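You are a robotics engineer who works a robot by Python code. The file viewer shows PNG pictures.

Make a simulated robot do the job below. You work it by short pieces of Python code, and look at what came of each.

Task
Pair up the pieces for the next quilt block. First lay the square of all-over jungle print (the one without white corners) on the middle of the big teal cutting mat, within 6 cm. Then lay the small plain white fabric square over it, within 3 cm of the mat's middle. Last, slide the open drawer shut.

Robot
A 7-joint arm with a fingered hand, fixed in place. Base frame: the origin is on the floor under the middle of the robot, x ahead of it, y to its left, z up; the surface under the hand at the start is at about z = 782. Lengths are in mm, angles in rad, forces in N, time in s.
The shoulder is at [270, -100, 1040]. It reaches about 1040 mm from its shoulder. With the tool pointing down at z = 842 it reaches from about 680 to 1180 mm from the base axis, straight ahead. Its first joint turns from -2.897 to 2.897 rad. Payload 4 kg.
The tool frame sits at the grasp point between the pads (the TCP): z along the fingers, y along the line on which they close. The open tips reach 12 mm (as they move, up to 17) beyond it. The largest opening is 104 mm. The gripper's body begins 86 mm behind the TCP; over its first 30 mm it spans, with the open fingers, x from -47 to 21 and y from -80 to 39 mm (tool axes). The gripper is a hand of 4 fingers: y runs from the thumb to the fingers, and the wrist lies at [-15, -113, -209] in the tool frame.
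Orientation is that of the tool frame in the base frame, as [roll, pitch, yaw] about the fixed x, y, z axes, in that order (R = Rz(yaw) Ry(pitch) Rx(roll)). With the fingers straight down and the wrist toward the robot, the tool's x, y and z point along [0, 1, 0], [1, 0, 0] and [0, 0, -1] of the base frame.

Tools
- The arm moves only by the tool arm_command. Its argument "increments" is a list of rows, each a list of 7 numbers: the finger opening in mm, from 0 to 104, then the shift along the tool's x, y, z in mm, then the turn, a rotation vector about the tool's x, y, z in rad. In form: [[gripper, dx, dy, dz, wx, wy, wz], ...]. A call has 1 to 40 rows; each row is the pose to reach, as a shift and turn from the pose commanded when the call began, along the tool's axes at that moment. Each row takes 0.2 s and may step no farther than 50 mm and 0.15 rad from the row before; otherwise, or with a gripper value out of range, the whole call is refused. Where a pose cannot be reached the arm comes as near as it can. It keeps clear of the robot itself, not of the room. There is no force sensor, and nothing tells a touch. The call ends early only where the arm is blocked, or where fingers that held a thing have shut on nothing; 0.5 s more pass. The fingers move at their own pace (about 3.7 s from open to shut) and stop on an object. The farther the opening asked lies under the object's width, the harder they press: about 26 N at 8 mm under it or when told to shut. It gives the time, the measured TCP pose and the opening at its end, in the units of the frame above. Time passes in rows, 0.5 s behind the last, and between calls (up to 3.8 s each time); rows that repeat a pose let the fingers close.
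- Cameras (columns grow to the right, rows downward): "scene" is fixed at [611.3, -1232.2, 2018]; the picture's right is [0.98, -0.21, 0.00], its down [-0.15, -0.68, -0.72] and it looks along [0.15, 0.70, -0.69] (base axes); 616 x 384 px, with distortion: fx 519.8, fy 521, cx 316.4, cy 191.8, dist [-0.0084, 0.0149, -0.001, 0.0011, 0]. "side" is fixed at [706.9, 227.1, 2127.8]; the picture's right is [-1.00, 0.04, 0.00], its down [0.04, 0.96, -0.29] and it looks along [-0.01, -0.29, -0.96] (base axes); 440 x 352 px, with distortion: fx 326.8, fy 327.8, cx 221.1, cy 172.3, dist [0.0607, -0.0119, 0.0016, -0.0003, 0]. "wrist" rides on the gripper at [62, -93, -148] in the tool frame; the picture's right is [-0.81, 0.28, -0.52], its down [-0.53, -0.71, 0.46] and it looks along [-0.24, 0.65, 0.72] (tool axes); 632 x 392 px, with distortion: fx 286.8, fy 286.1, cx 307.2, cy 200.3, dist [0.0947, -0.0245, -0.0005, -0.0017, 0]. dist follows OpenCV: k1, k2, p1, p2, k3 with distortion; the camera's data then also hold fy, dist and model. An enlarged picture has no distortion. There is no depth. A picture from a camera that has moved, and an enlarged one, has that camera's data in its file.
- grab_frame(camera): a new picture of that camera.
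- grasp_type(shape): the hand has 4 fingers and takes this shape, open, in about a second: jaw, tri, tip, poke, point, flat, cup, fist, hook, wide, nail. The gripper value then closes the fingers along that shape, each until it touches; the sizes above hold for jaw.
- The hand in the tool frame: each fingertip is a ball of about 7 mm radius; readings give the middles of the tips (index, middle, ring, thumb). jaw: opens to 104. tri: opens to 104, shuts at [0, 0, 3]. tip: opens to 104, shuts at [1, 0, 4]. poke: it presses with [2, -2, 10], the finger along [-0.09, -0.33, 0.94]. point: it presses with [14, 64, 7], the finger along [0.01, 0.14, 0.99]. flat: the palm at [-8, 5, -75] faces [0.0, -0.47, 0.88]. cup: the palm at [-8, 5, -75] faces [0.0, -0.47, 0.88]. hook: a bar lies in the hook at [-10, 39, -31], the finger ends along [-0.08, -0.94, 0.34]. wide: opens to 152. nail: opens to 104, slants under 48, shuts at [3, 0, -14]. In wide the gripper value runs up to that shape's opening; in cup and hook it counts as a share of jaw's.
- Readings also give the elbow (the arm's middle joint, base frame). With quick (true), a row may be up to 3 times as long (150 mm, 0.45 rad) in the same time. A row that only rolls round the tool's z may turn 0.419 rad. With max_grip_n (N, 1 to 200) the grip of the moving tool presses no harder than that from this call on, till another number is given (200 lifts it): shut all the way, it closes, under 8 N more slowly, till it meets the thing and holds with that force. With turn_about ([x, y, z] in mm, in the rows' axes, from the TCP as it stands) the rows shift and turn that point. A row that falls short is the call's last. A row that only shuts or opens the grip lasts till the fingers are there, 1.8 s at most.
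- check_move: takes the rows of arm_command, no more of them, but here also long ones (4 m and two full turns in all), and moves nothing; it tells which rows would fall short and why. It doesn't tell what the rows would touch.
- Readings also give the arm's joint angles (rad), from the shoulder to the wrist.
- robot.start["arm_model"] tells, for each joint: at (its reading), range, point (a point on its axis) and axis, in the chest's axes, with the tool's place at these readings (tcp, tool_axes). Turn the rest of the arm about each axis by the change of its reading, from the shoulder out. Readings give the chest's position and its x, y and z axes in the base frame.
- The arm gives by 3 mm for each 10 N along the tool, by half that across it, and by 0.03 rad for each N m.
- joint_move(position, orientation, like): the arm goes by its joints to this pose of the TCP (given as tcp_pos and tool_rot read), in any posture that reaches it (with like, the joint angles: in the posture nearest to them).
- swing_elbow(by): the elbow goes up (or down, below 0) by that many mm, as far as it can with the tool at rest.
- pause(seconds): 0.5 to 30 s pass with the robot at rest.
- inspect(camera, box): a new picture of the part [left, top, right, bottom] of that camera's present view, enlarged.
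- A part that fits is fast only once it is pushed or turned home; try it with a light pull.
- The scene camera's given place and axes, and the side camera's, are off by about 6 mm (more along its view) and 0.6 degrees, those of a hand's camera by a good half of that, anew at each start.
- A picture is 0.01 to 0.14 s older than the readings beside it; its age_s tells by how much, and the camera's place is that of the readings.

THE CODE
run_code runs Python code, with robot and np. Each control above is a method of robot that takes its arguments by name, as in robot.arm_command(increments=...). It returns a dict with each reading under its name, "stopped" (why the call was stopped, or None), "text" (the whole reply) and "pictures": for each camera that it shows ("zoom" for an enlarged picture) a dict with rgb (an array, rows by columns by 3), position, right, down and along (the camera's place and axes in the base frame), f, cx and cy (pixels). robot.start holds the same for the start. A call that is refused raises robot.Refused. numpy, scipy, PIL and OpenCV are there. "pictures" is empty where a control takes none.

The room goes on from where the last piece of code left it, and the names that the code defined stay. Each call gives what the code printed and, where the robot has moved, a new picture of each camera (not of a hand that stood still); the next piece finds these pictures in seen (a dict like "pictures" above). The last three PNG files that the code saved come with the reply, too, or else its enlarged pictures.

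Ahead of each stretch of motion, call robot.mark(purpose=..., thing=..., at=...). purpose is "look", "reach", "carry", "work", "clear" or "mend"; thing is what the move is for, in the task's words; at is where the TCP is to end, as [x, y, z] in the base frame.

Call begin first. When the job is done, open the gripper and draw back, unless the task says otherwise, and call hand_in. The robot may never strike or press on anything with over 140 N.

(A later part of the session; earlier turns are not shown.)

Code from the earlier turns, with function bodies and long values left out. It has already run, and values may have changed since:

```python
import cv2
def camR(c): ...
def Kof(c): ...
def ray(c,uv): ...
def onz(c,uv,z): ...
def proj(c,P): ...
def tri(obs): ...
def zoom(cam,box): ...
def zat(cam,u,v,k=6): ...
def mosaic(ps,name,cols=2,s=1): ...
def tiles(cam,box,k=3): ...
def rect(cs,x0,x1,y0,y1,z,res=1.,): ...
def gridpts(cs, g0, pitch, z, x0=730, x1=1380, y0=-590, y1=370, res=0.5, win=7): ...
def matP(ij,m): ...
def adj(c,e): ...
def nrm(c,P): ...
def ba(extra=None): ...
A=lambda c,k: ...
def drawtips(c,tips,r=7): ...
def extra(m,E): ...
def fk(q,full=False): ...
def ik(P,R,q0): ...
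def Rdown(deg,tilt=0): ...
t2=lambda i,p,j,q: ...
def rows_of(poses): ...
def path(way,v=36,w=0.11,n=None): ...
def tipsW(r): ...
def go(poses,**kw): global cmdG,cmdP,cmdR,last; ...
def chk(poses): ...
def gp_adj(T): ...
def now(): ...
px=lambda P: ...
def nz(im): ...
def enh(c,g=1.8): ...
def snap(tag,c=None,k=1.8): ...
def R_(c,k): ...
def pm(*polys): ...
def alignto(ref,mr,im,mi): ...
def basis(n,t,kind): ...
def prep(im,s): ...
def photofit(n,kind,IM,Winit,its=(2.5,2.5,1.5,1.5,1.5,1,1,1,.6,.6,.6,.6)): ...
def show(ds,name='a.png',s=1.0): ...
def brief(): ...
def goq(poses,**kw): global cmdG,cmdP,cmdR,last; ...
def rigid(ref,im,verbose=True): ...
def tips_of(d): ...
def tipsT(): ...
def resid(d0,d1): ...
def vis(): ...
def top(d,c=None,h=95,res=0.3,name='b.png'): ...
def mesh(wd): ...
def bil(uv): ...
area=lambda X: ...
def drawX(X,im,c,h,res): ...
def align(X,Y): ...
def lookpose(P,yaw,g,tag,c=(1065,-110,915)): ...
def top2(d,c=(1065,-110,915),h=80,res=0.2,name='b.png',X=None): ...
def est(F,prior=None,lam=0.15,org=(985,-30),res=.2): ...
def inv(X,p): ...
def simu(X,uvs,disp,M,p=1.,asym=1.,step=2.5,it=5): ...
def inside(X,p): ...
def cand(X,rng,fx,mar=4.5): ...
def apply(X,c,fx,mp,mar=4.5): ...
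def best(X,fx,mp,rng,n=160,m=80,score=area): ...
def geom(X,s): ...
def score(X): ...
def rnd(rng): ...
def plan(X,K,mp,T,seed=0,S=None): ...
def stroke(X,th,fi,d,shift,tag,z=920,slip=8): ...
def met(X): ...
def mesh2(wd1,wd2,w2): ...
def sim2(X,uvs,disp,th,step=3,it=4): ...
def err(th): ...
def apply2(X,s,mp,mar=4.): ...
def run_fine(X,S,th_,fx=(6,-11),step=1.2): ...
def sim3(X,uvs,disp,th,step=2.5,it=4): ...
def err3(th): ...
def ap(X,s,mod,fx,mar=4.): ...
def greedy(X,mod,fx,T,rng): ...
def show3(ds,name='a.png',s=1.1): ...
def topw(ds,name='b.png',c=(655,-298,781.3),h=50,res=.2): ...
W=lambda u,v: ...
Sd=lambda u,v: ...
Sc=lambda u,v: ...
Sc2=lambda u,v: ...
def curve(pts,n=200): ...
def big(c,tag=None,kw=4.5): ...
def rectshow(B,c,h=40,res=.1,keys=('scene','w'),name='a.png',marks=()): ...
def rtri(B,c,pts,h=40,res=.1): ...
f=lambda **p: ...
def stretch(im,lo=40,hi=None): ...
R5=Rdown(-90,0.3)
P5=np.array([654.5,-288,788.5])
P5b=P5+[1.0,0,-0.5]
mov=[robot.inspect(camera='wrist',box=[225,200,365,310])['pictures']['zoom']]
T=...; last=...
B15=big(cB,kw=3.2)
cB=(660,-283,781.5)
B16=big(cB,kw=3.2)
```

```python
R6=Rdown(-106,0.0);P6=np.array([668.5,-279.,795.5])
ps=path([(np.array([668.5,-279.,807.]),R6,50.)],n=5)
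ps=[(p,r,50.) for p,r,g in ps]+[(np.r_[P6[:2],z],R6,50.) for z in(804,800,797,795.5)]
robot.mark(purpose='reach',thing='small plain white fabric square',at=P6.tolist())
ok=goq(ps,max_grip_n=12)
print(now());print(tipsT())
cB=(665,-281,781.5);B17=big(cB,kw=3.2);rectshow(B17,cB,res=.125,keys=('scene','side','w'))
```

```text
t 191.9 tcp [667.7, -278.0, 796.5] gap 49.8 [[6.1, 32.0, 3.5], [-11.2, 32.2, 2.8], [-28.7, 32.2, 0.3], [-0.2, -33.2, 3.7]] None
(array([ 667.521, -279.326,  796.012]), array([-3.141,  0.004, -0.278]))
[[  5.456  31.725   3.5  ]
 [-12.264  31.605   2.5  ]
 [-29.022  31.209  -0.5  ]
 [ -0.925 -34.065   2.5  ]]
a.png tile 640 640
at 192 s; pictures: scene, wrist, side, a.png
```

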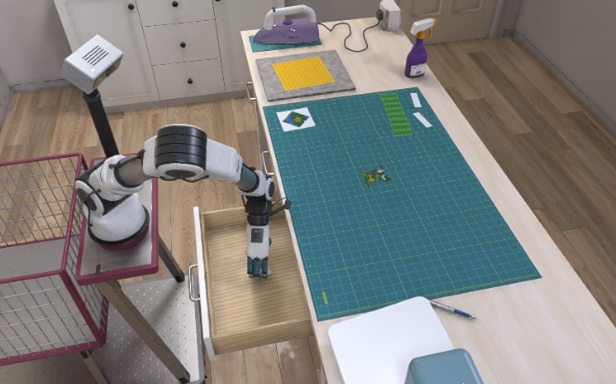

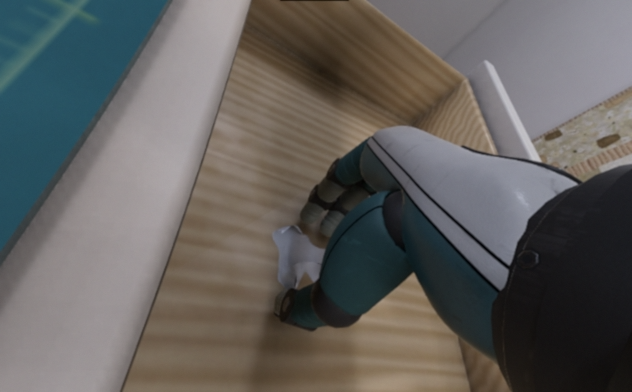

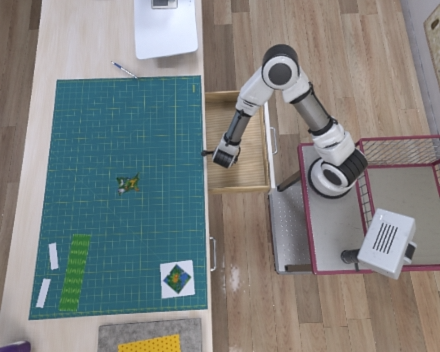

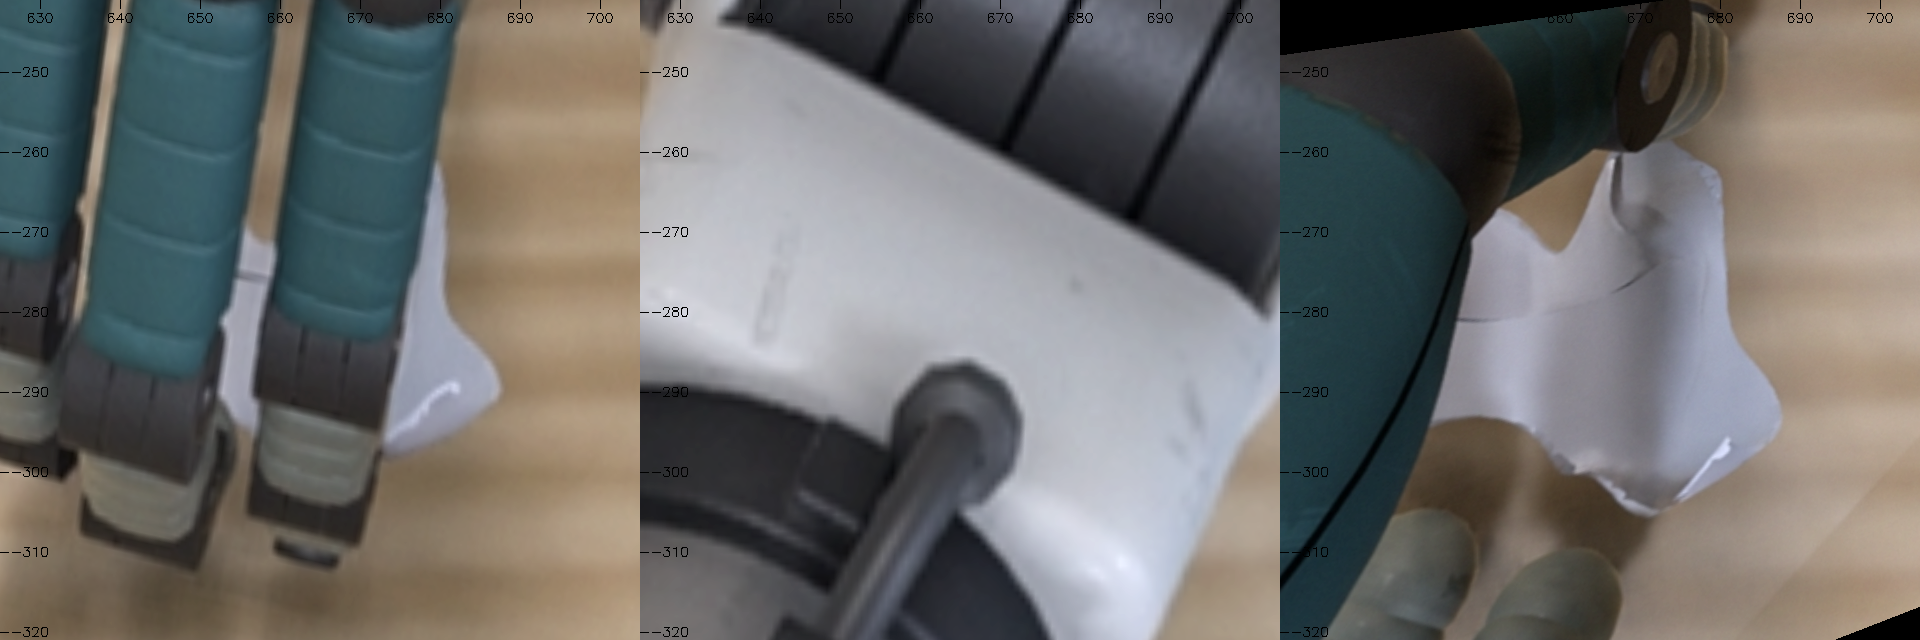

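```python
P6b=np.array([668.5,-279.,793.6])
ok=goq([(P6b,R6,38.),(P6b,R6,38.)],max_grip_n=12)
print(now());print(tipsT())
wz=lambda: robot.inspect(camera='wrist',box=[235,205,365,310])['pictures']['zoom']
mov=[wz()]
mosaic([enh(m,1.8) for m in mov],'b.png',1,1.5)
```

```text
t 192.8 tcp [667.7, -278.9, 795.2] gap 38.1 [[5.2, 23.4, 4.7], [-11.0, 26.9, 2.8], [-27.9, 27.6, 0.5], [0.1, -24.0, 1.5]] None
(array([ 666.655, -279.379,  792.407]), array([ 3.141,  0.004, -0.276]))
[[  4.898  22.522   1.6  ]
 [-11.995  25.286   1.6  ]
 [-29.439  26.127  -1.4  ]
 [ -0.777 -22.664   1.6  ]]
b.png tile 948 583
at 193 s; pictures: scene, wrist, side, b.png
```

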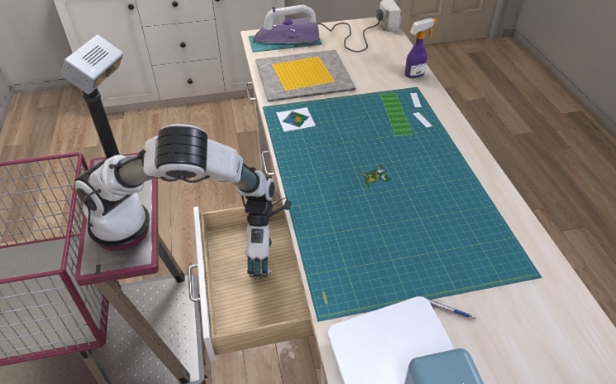

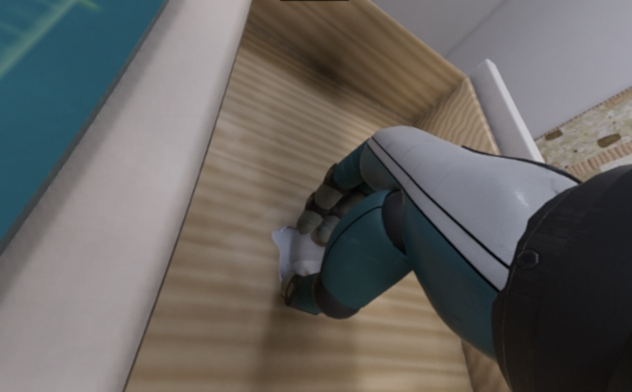

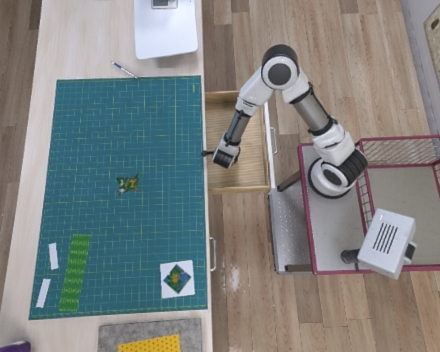

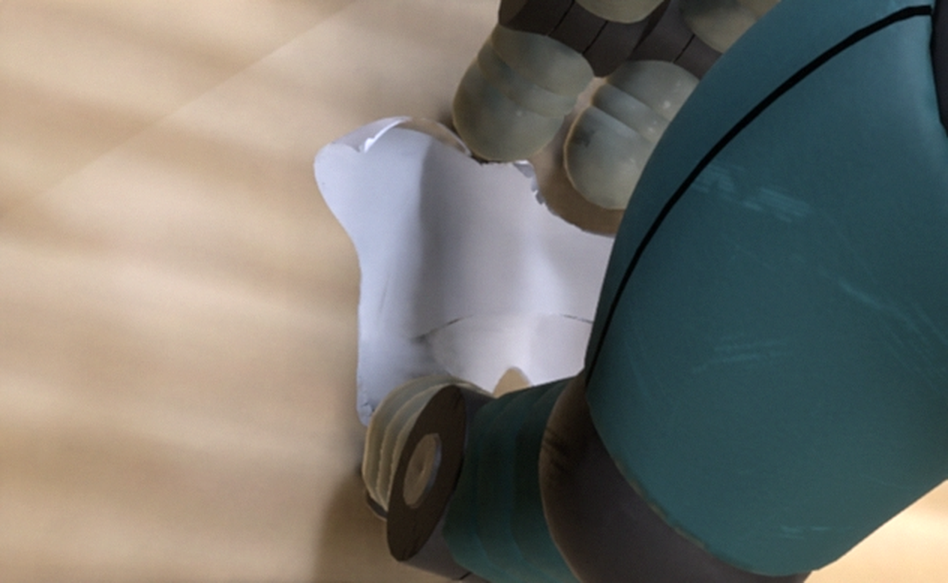

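```python
P6c=np.array([668.5,-279.,795.1])
ok=goq([(P6c,R6,38.),(P6c,R6,30.)],max_grip_n=6)
print(now());print(tipsT())
mov.append(wz())
mosaic([enh(m,1.8) for m in mov],'b.png',2,1.5)
```

```text
t 193.9 tcp [667.4, -277.4, 795.2] gap 30.9 [[6.3, 21.9, 4.2], [-11.5, 22.1, 3.9], [-27.5, 23.4, -0.4], [0.8, -22.9, 2.8]] None
(array([ 667.088, -279.335,  793.327]), array([-3.141,  0.005, -0.276]))
[[  4.622  21.561   3.1  ]
 [-12.136  21.165   3.1  ]
 [-29.305  22.967  -0.9  ]
 [ -1.053 -23.625   2.1  ]]
b.png tile 948 583
at 194 s; pictures: scene, wrist, side, b.png
```

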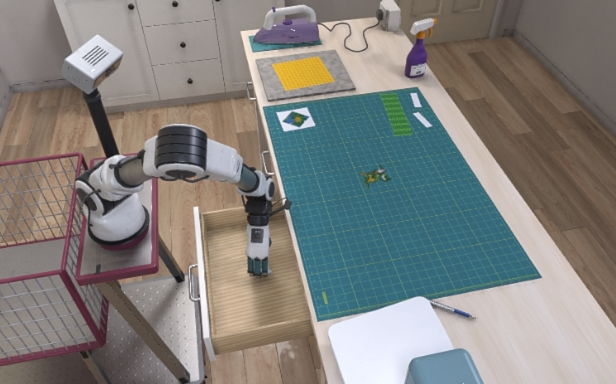

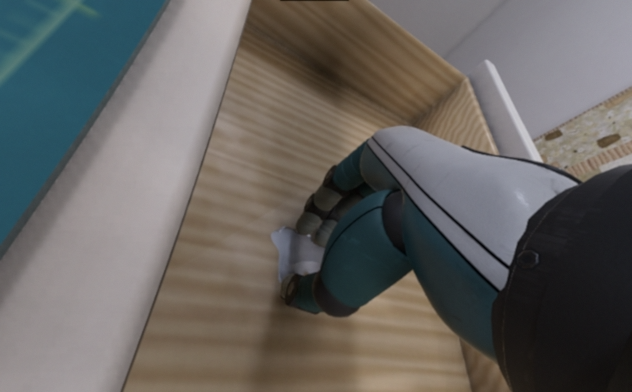

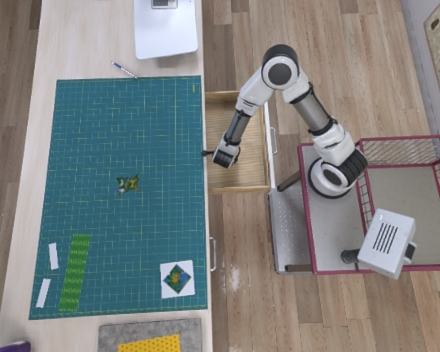

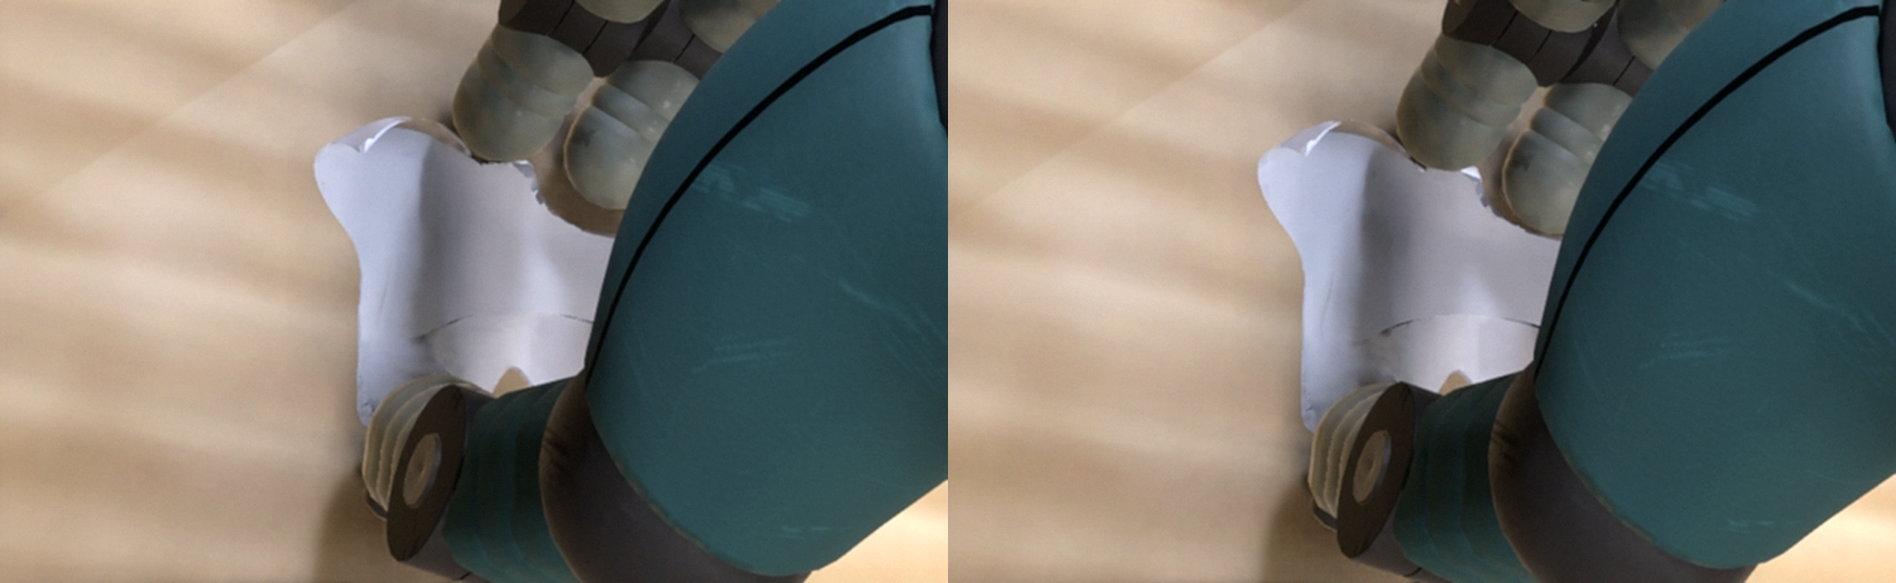

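```python
for g in (20.,12.):
    ok=goq([(P6c,R6,g)],max_grip_n=6)
    T=tipsT();print(now()[0],T.round(1).tolist())
    mov.append(wz())
    if abs((T[0,1]-T[3,1])-15-g)>4: break
B18=big(cB,kw=3.2);rectshow(B18,cB,res=.125,keys=('scene','side','w'))
mosaic([enh(m,1.8) for m in mov[2:]],'b.png',2,1.5)
```

```text
t 195.0 tcp [667.4, -277.4, 795.2] gap 19.6 [[6.3, 14.1, 2.9], [-10.8, 16.1, 3.1], [-27.8, 13.4, 0.1], [0.0, -10.4, 0.7]] None
[ 667.201 -279.316  793.31 ] [[4.6, 14.3, 3.1], [-10.6, 15.5, 2.1], [-29.5, 11.6, -0.9], [-0.9, -12.2, 1.1]]
a.png tile 640 640
b.png tile 948 583
at 195 s; pictures: scene, wrist, side, a.png, b.png
```

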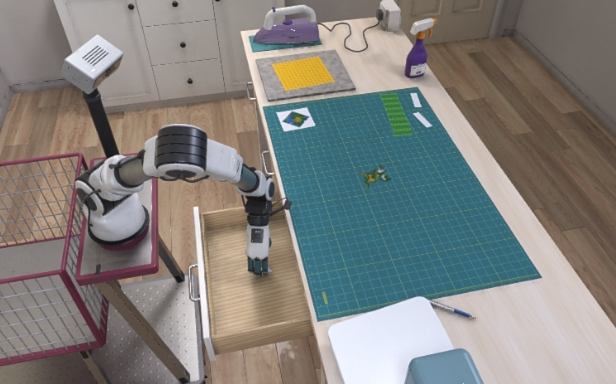

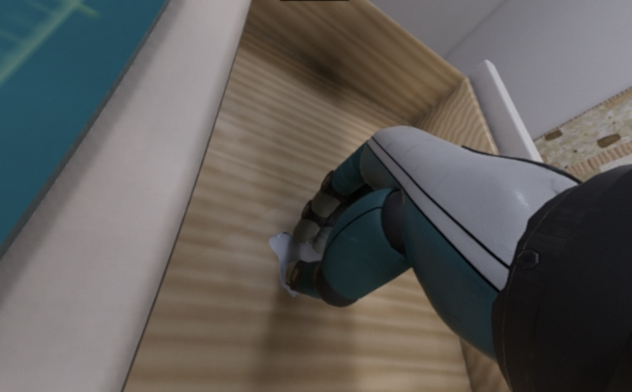

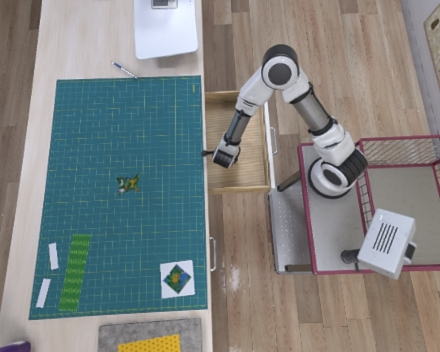

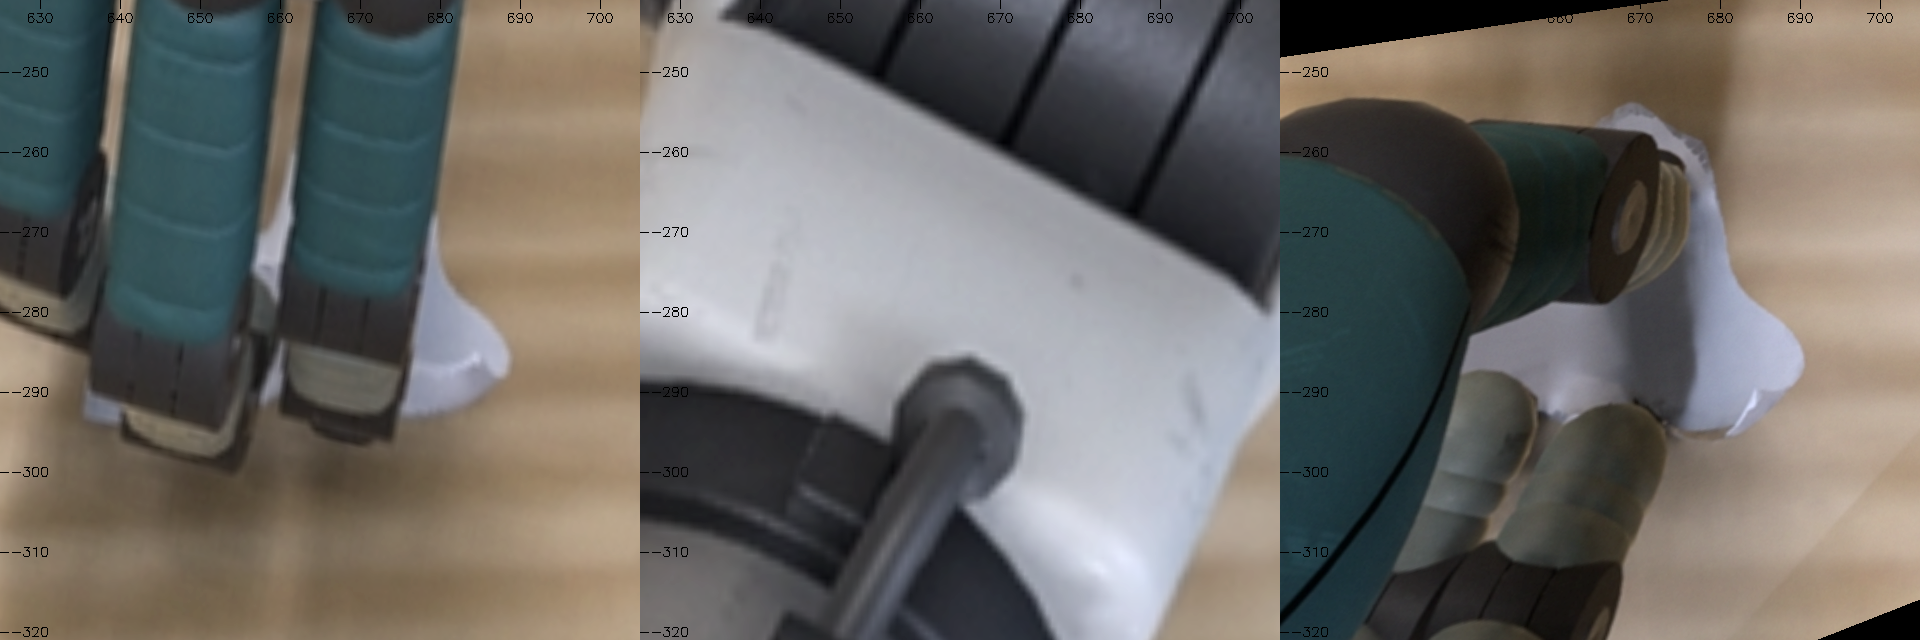

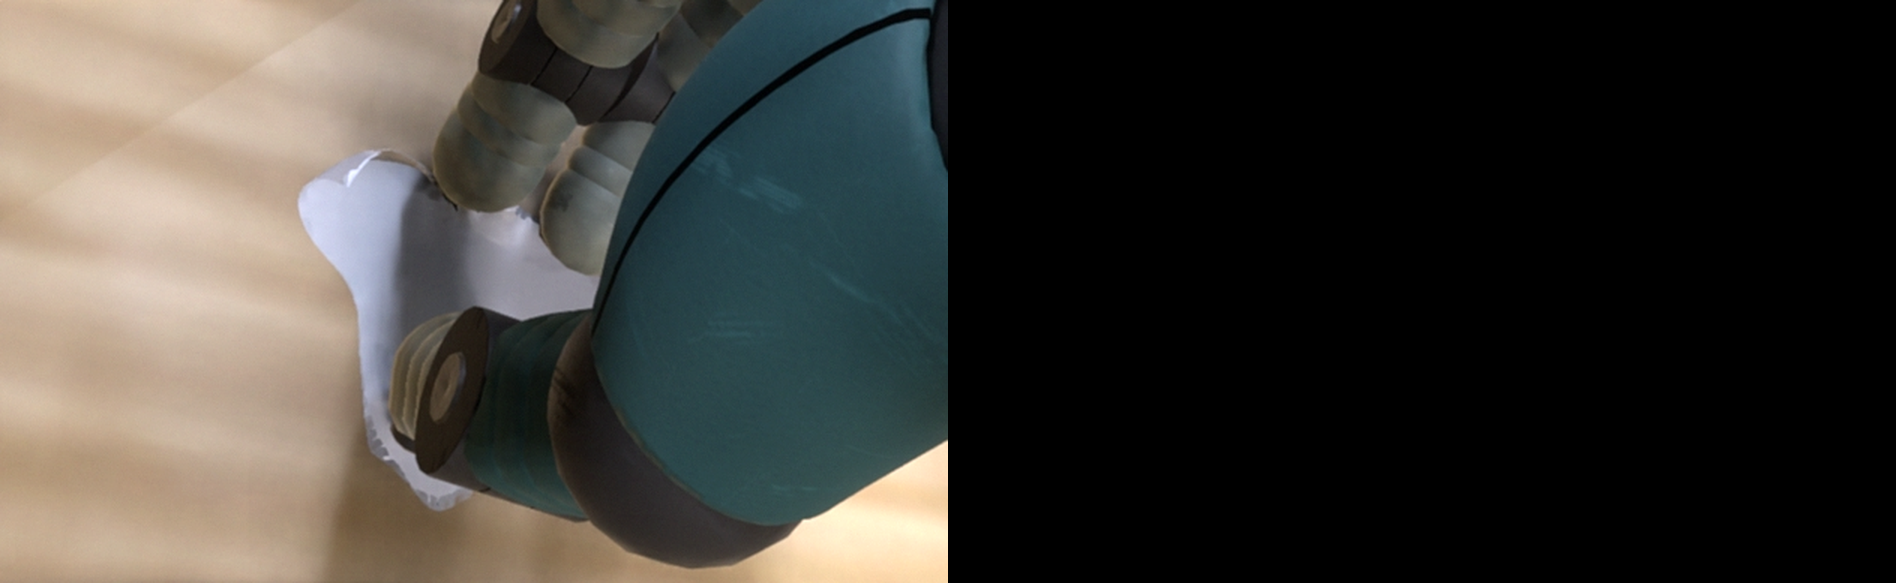

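```python
R7=Rdown(-104,-1.6);P7=P6c-3.5*R6[:,1]+[-0.5,0,0]
ps=[(np.r_[P6c[:2],799.],R6,20.),(np.r_[(P6c[:2]+P7[:2])/2,800.5],R7,24.),(np.r_[P7[:2],800.],R7,24.),(np.r_[P7[:2],798.],R7,24.),(np.r_[P7[:2],795],R7,24.),(np.r_[P7[:2],792],R7,24.),(np.r_[P7[:2],790.5],R7,24.)]
ok=goq(ps,max_grip_n=1)
print(now());print(tipsT())
mov=[wz()]
B19=big(cB,kw=3.2);rectshow(B19,cB,res=.125,keys=('scene','side','w'))
mosaic([enh(m,1.8) for m in mov],'b.png',1,1.5)
```

```text
t 197.3 tcp [669.2, -273.8, 795.3] gap 24.3 [[6.2, 18.4, 4.1], [-10.8, 19.3, 3.6], [-28.1, 18.0, -0.7], [0.5, -19.2, 3.4]] None
(array([ 668.301, -274.904,  794.093]), array([ 3.12 ,  0.003, -0.251]))
[[  4.719  18.704   3.023]
 [-11.774  18.693   3.023]
 [-29.478  18.066  -0.996]
 [ -0.835 -20.091   1.94 ]]
a.png tile 640 640
b.png tile 948 583
at 197 s; pictures: scene, wrist, side, a.png, b.png
```

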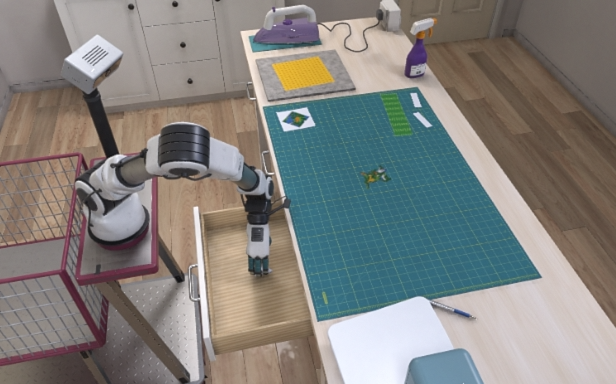

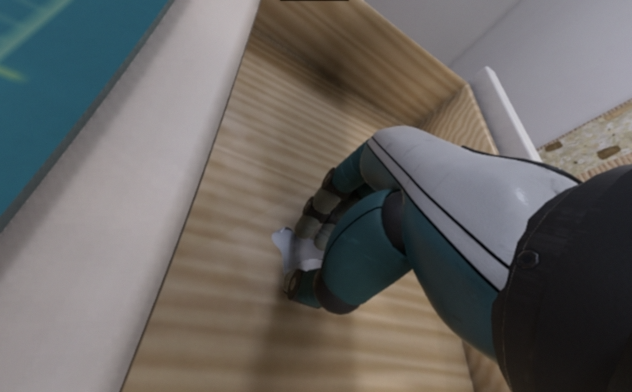

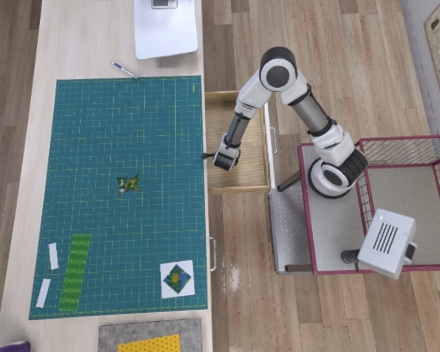

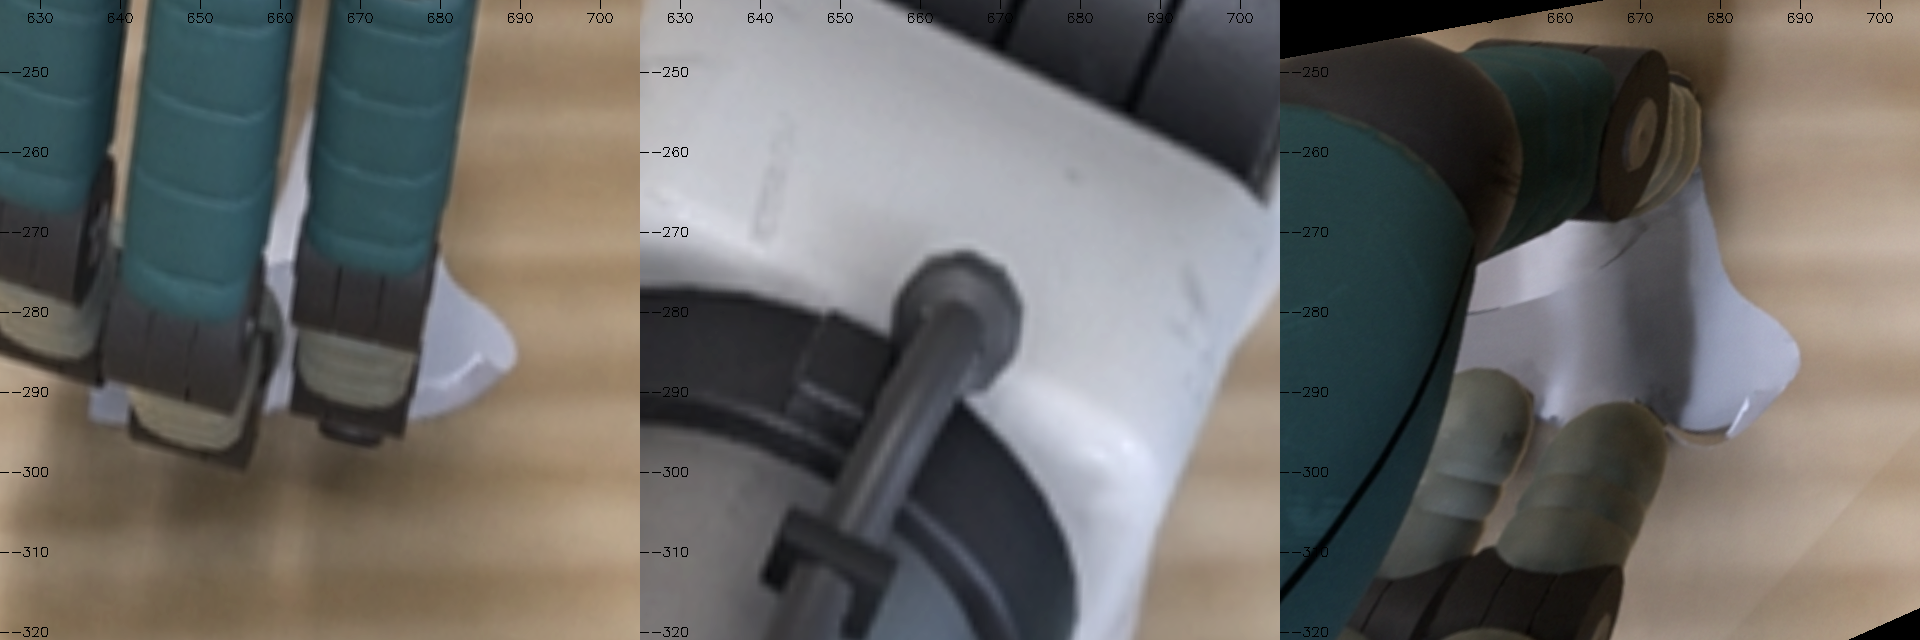

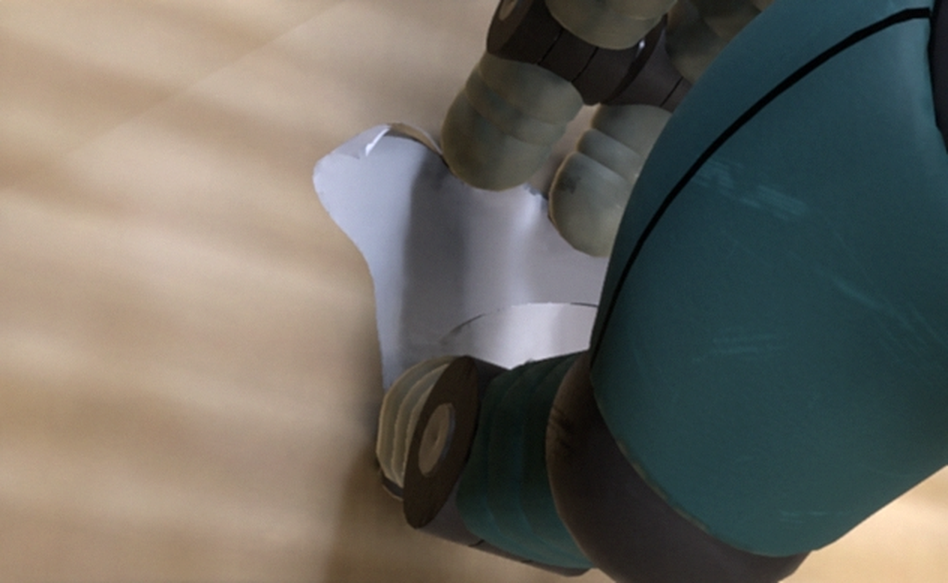

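```python
R7b=Rdown(-104,-0.4);P7b=np.r_[P7[:2]+1.0*R7[:2,1],789.]
ok=goq([(P7b,R7b,0.)],max_grip_n=14)
mov=[wz()];print(now())
for i in range(3):
    T=np.array(last['fingertips'])
    if T[0,1]-T[3,1]<15: break
    last=robot.pause(seconds=0.5);brief()
    mov.append(wz());print(now())
print(tipsT())
B20=big(cB,kw=3.2);rectshow(B20,cB,res=.125,keys=('scene','side','w'))
mosaic([enh(m,1.8) for m in mov],'b.png',2,1.5)
```

```text
t 198.0 tcp [669.6, -274.0, 795.7] gap 11.2 [[6.2, 11.9, 4.3], [-10.9, 10.4, 3.9], [-27.3, 11.8, -0.1], [-0.5, -18.3, 4.1]] None
(array([ 669.47 , -274.269,  793.059]), array([-3.138, -0.002, -0.242]))
t 199.6 tcp [668.9, -274.6, 794.1] gap 0.2 [[3.0, -0.3, 2.7], [-9.6, -2.3, 3.9], [-28.4, 0.5, -0.3], [-2.5, -8.2, 5.3]] None
(array([ 669.896, -275.571,  793.32 ]), array([ 3.14 , -0.001, -0.243]))
[[  2.305  -0.182   1.999]
 [-10.79   -3.108   2.978]
 [-28.739  -0.666  -1.005]
 [ -2.783  -8.203   3.943]]
a.png tile 640 640
b.png tile 948 583
at 200 s; pictures: scene, wrist, side, a.png, b.png
```

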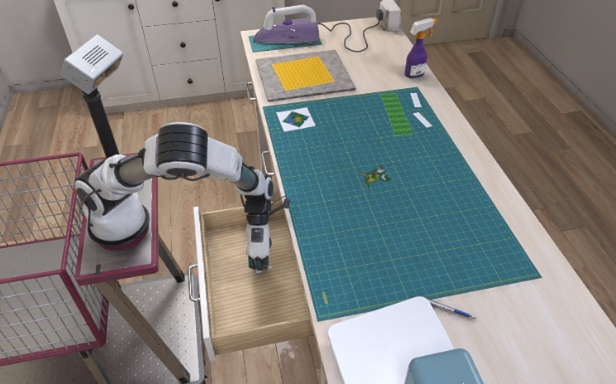

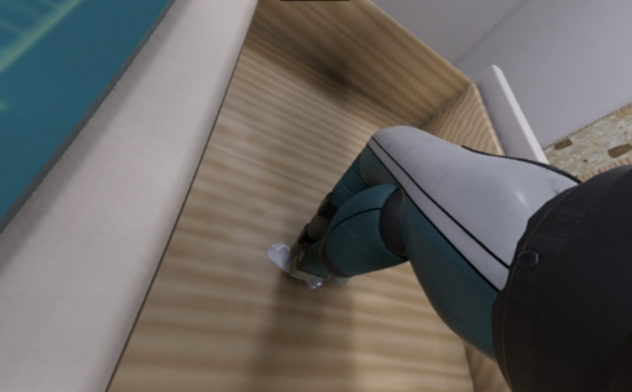

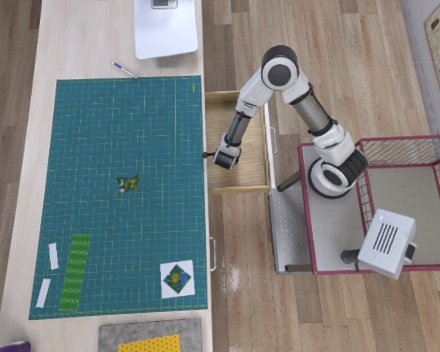

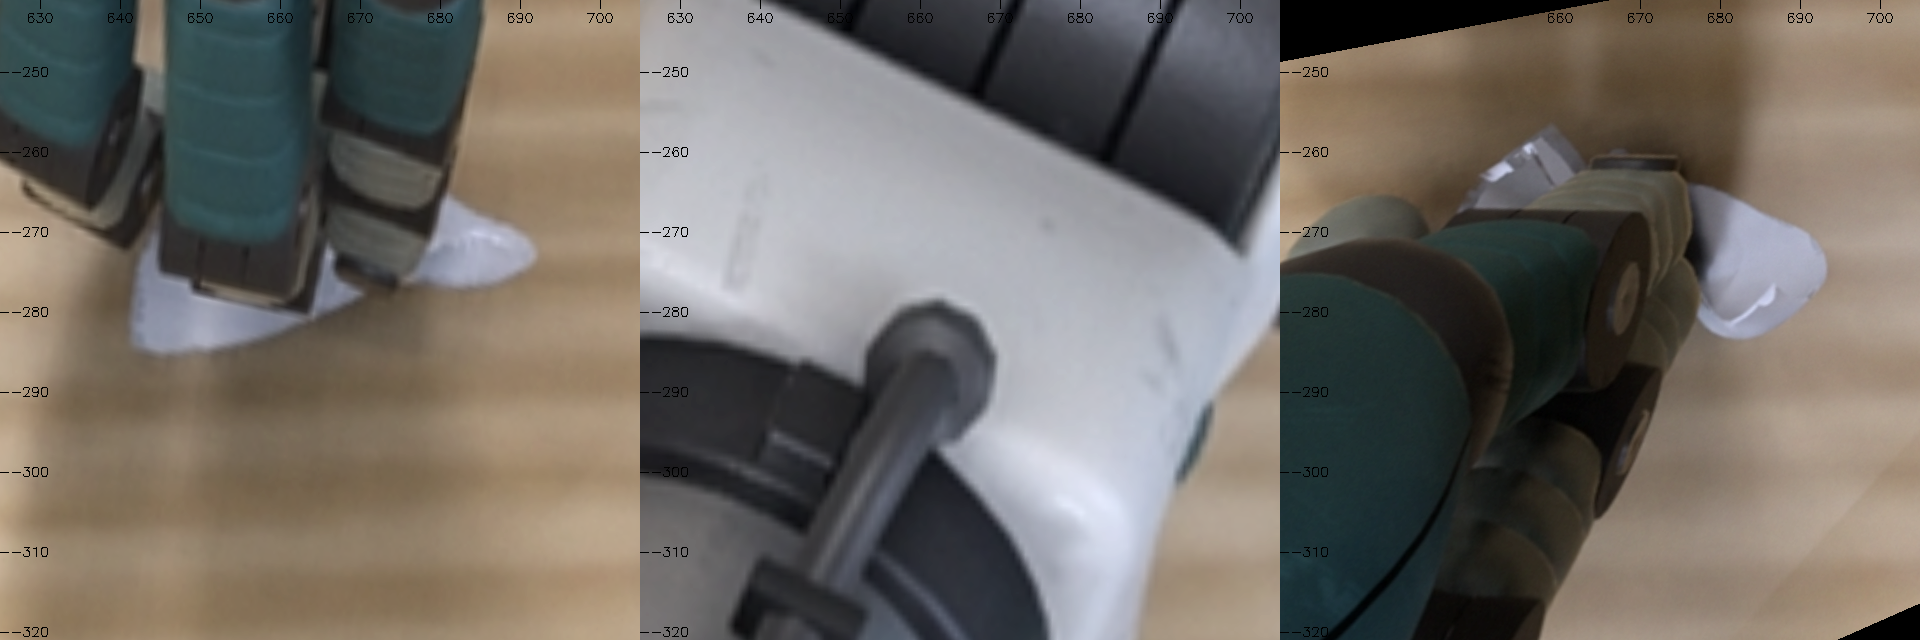

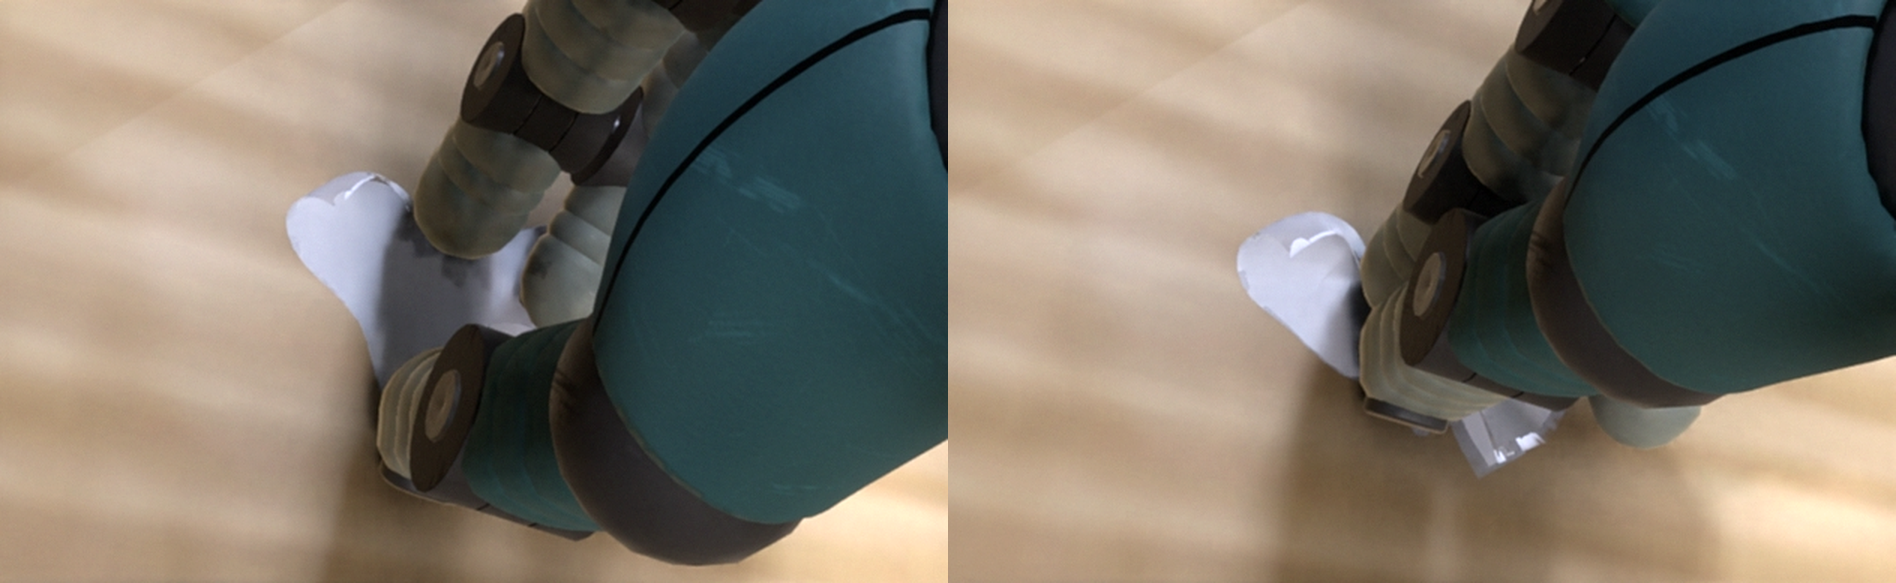

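```python
robot.mark(purpose='carry',thing='small plain white fabric square',at=[float(P7b[0]),float(P7b[1]),810])
ok=goq([(np.r_[P7b[:2],z],R7b,0.) for z in(791,794,797,801,806,810)],max_grip_n=14)
print(now());print(tipsT())
cB=(667,-272,781.5);B21=big(cB,kw=3.5);rectshow(B21,cB,res=.125,keys=('scene','side','w'))
mosaic([enh(wz(),1.8)],'b.png',1,1.5)
```

```text
t 201.3 tcp [668.2, -276.4, 811.6] gap 0.2 [[6.5, 0.8, 3.0], [-11.2, 3.4, 3.7], [-28.3, 3.7, 0.8], [-2.5, -8.6, 4.6]] None
(array([ 667.367, -277.456,  809.742]), array([ 3.133,  0.003, -0.244]))
[[  4.729   1.268   3.009]
 [-11.521   2.228   3.016]
 [-28.742   3.457  -0.976]
 [ -1.571  -7.467   2.948]]
a.png tile 640 640
b.png tile 948 583
at 205 s; pictures: scene, wrist, side, a.png, b.png
```

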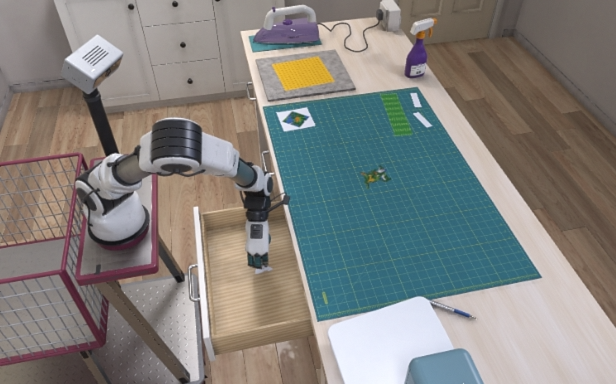

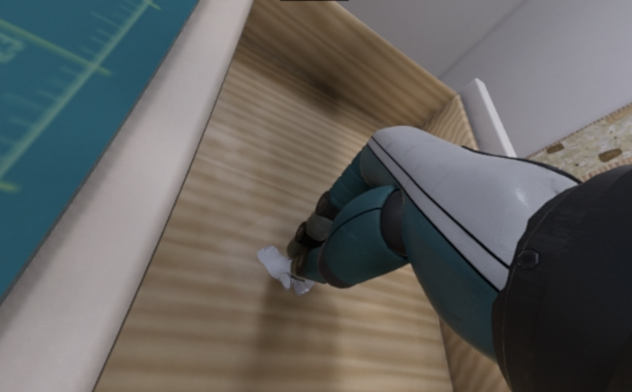

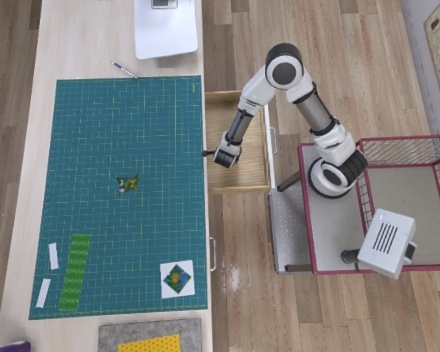

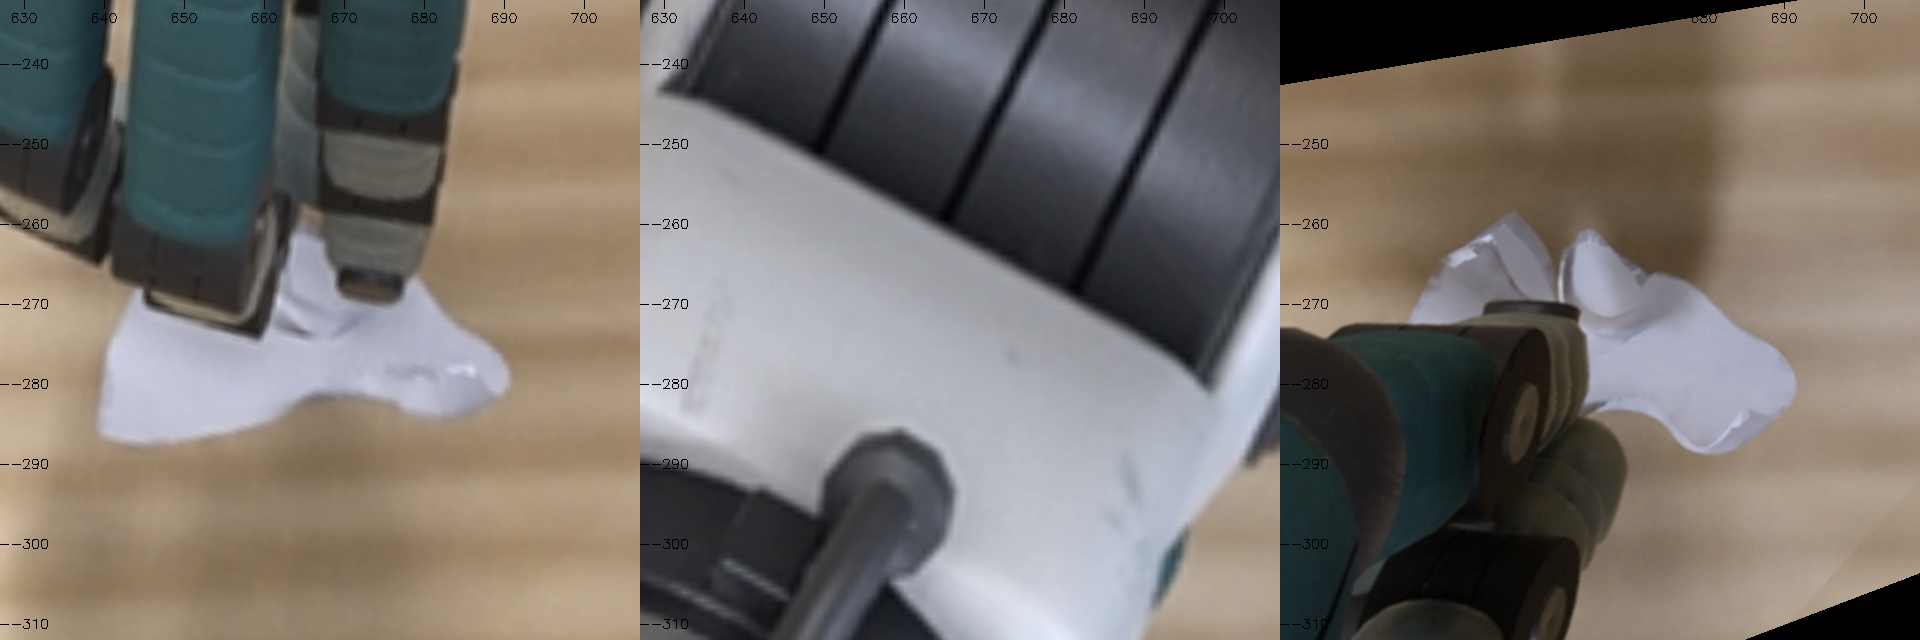

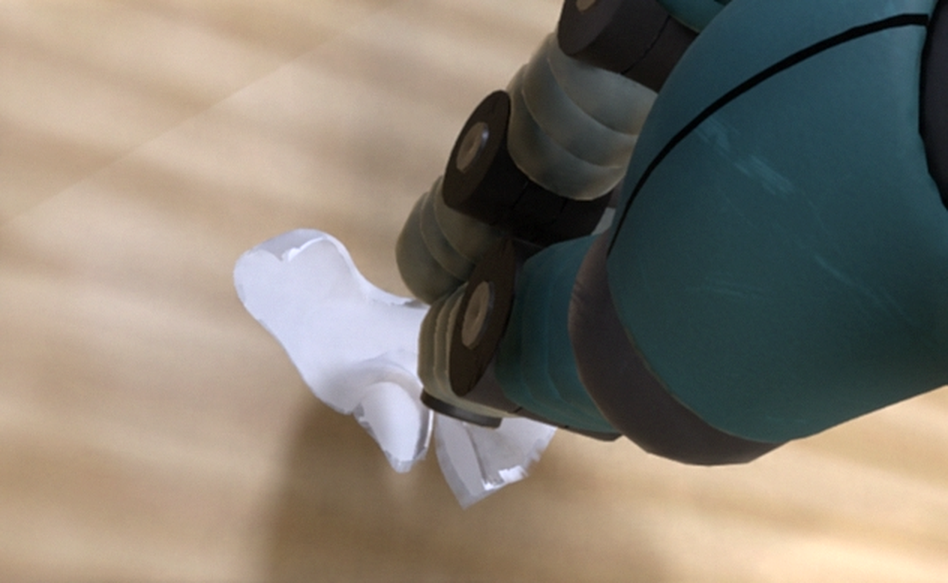

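```python
robot.mark(purpose='mend',thing='small plain white fabric square',at=[664,-274,812])
R8=Rdown(-12,0.0);P8=np.array([664,-274,812.])
ps=path([(P8,R8,56.)],w=0.14)
ps=[(p+[0,0,0],r,min(60.,8.*(i+1))) for i,(p,r,g) in enumerate(ps)]
chk(ps)
```

```text
14 every row is in reach
fingertips at the last pose, as now bent (base frame): [[666.0, -266.0, 809.0], [664.0, -283.0, 809.0], [661.0, -301.0, 813.0], [655.0, -273.0, 809.0]]
at 206 s; pictures: scene, wrist, side
```

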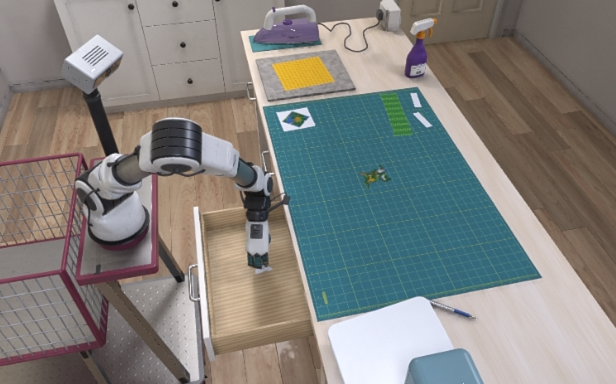

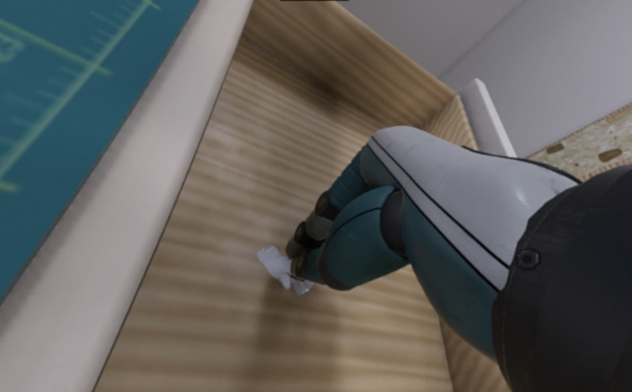

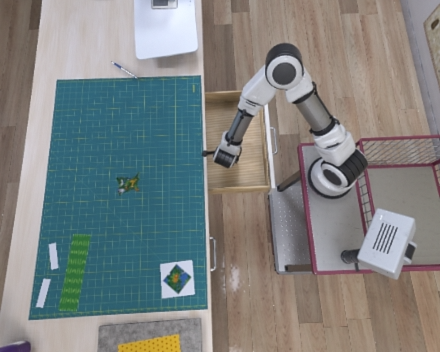

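```python
ok=goq(ps,max_grip_n=6)
print(now())
def fine(c_,h=30,res=.1,name='a.png',n=3,kw=5):
    acc={k:[] for k in('scene','side','w')}
    for i in range(n):
        Bz=big(c_,kw=kw)
        for k in acc: acc[k].append(Bz[k]['rgb'].astype(float))
    ims=[]
    for k in acc:
        Bz[k]=dict(Bz[k]);Bz[k]['rgb']=np.mean(acc[k],0).round().astype(np.uint8)
        im=np.ascontiguousarray(stretch(rect([Bz[k]],c_[0]-h,c_[0]+h,c_[1]-h,c_[1]+h,c_[2],res).astype(float),lo=10))
        for x in range(int(np.ceil((c_[0]-h)/10))*10,int(c_[0]+h),10):
            u=int((x-c_[0]+h)/res);cv2.line(im,(u,0),(u,8),(255,255,255),1);cv2.putText(im,str(x),(u-14,22),0,.45,(255,255,255),1)
        for y in range(int(np.ceil((c_[1]-h)/10))*10,int(c_[1]+h),10):
            v=int((c_[1]+h-y)/res);cv2.line(im,(0,v),(8,v),(255,255,255),1);cv2.putText(im,str(y),(10,v+4),0,.45,(255,255,255),1)
        ims.append(im)
    mosaic(ims,name,3);return Bz
cB=(665,-274,781.5);B22=fine(cB)
```

```text
t 210.8 tcp [663.2, -272.7, 812.0] gap 58.6 [[6.0, 36.2, 4.1], [-10.6, 37.0, 3.7], [-28.6, 36.7, 0.2], [-0.3, -37.7, 3.2]] None
(array([ 663.978, -273.198,  811.785]), array([-3.138,  0.   ,  1.358]))
a.png tile 600 600
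at 211 s; pictures: scene, wrist, side, a.png
```

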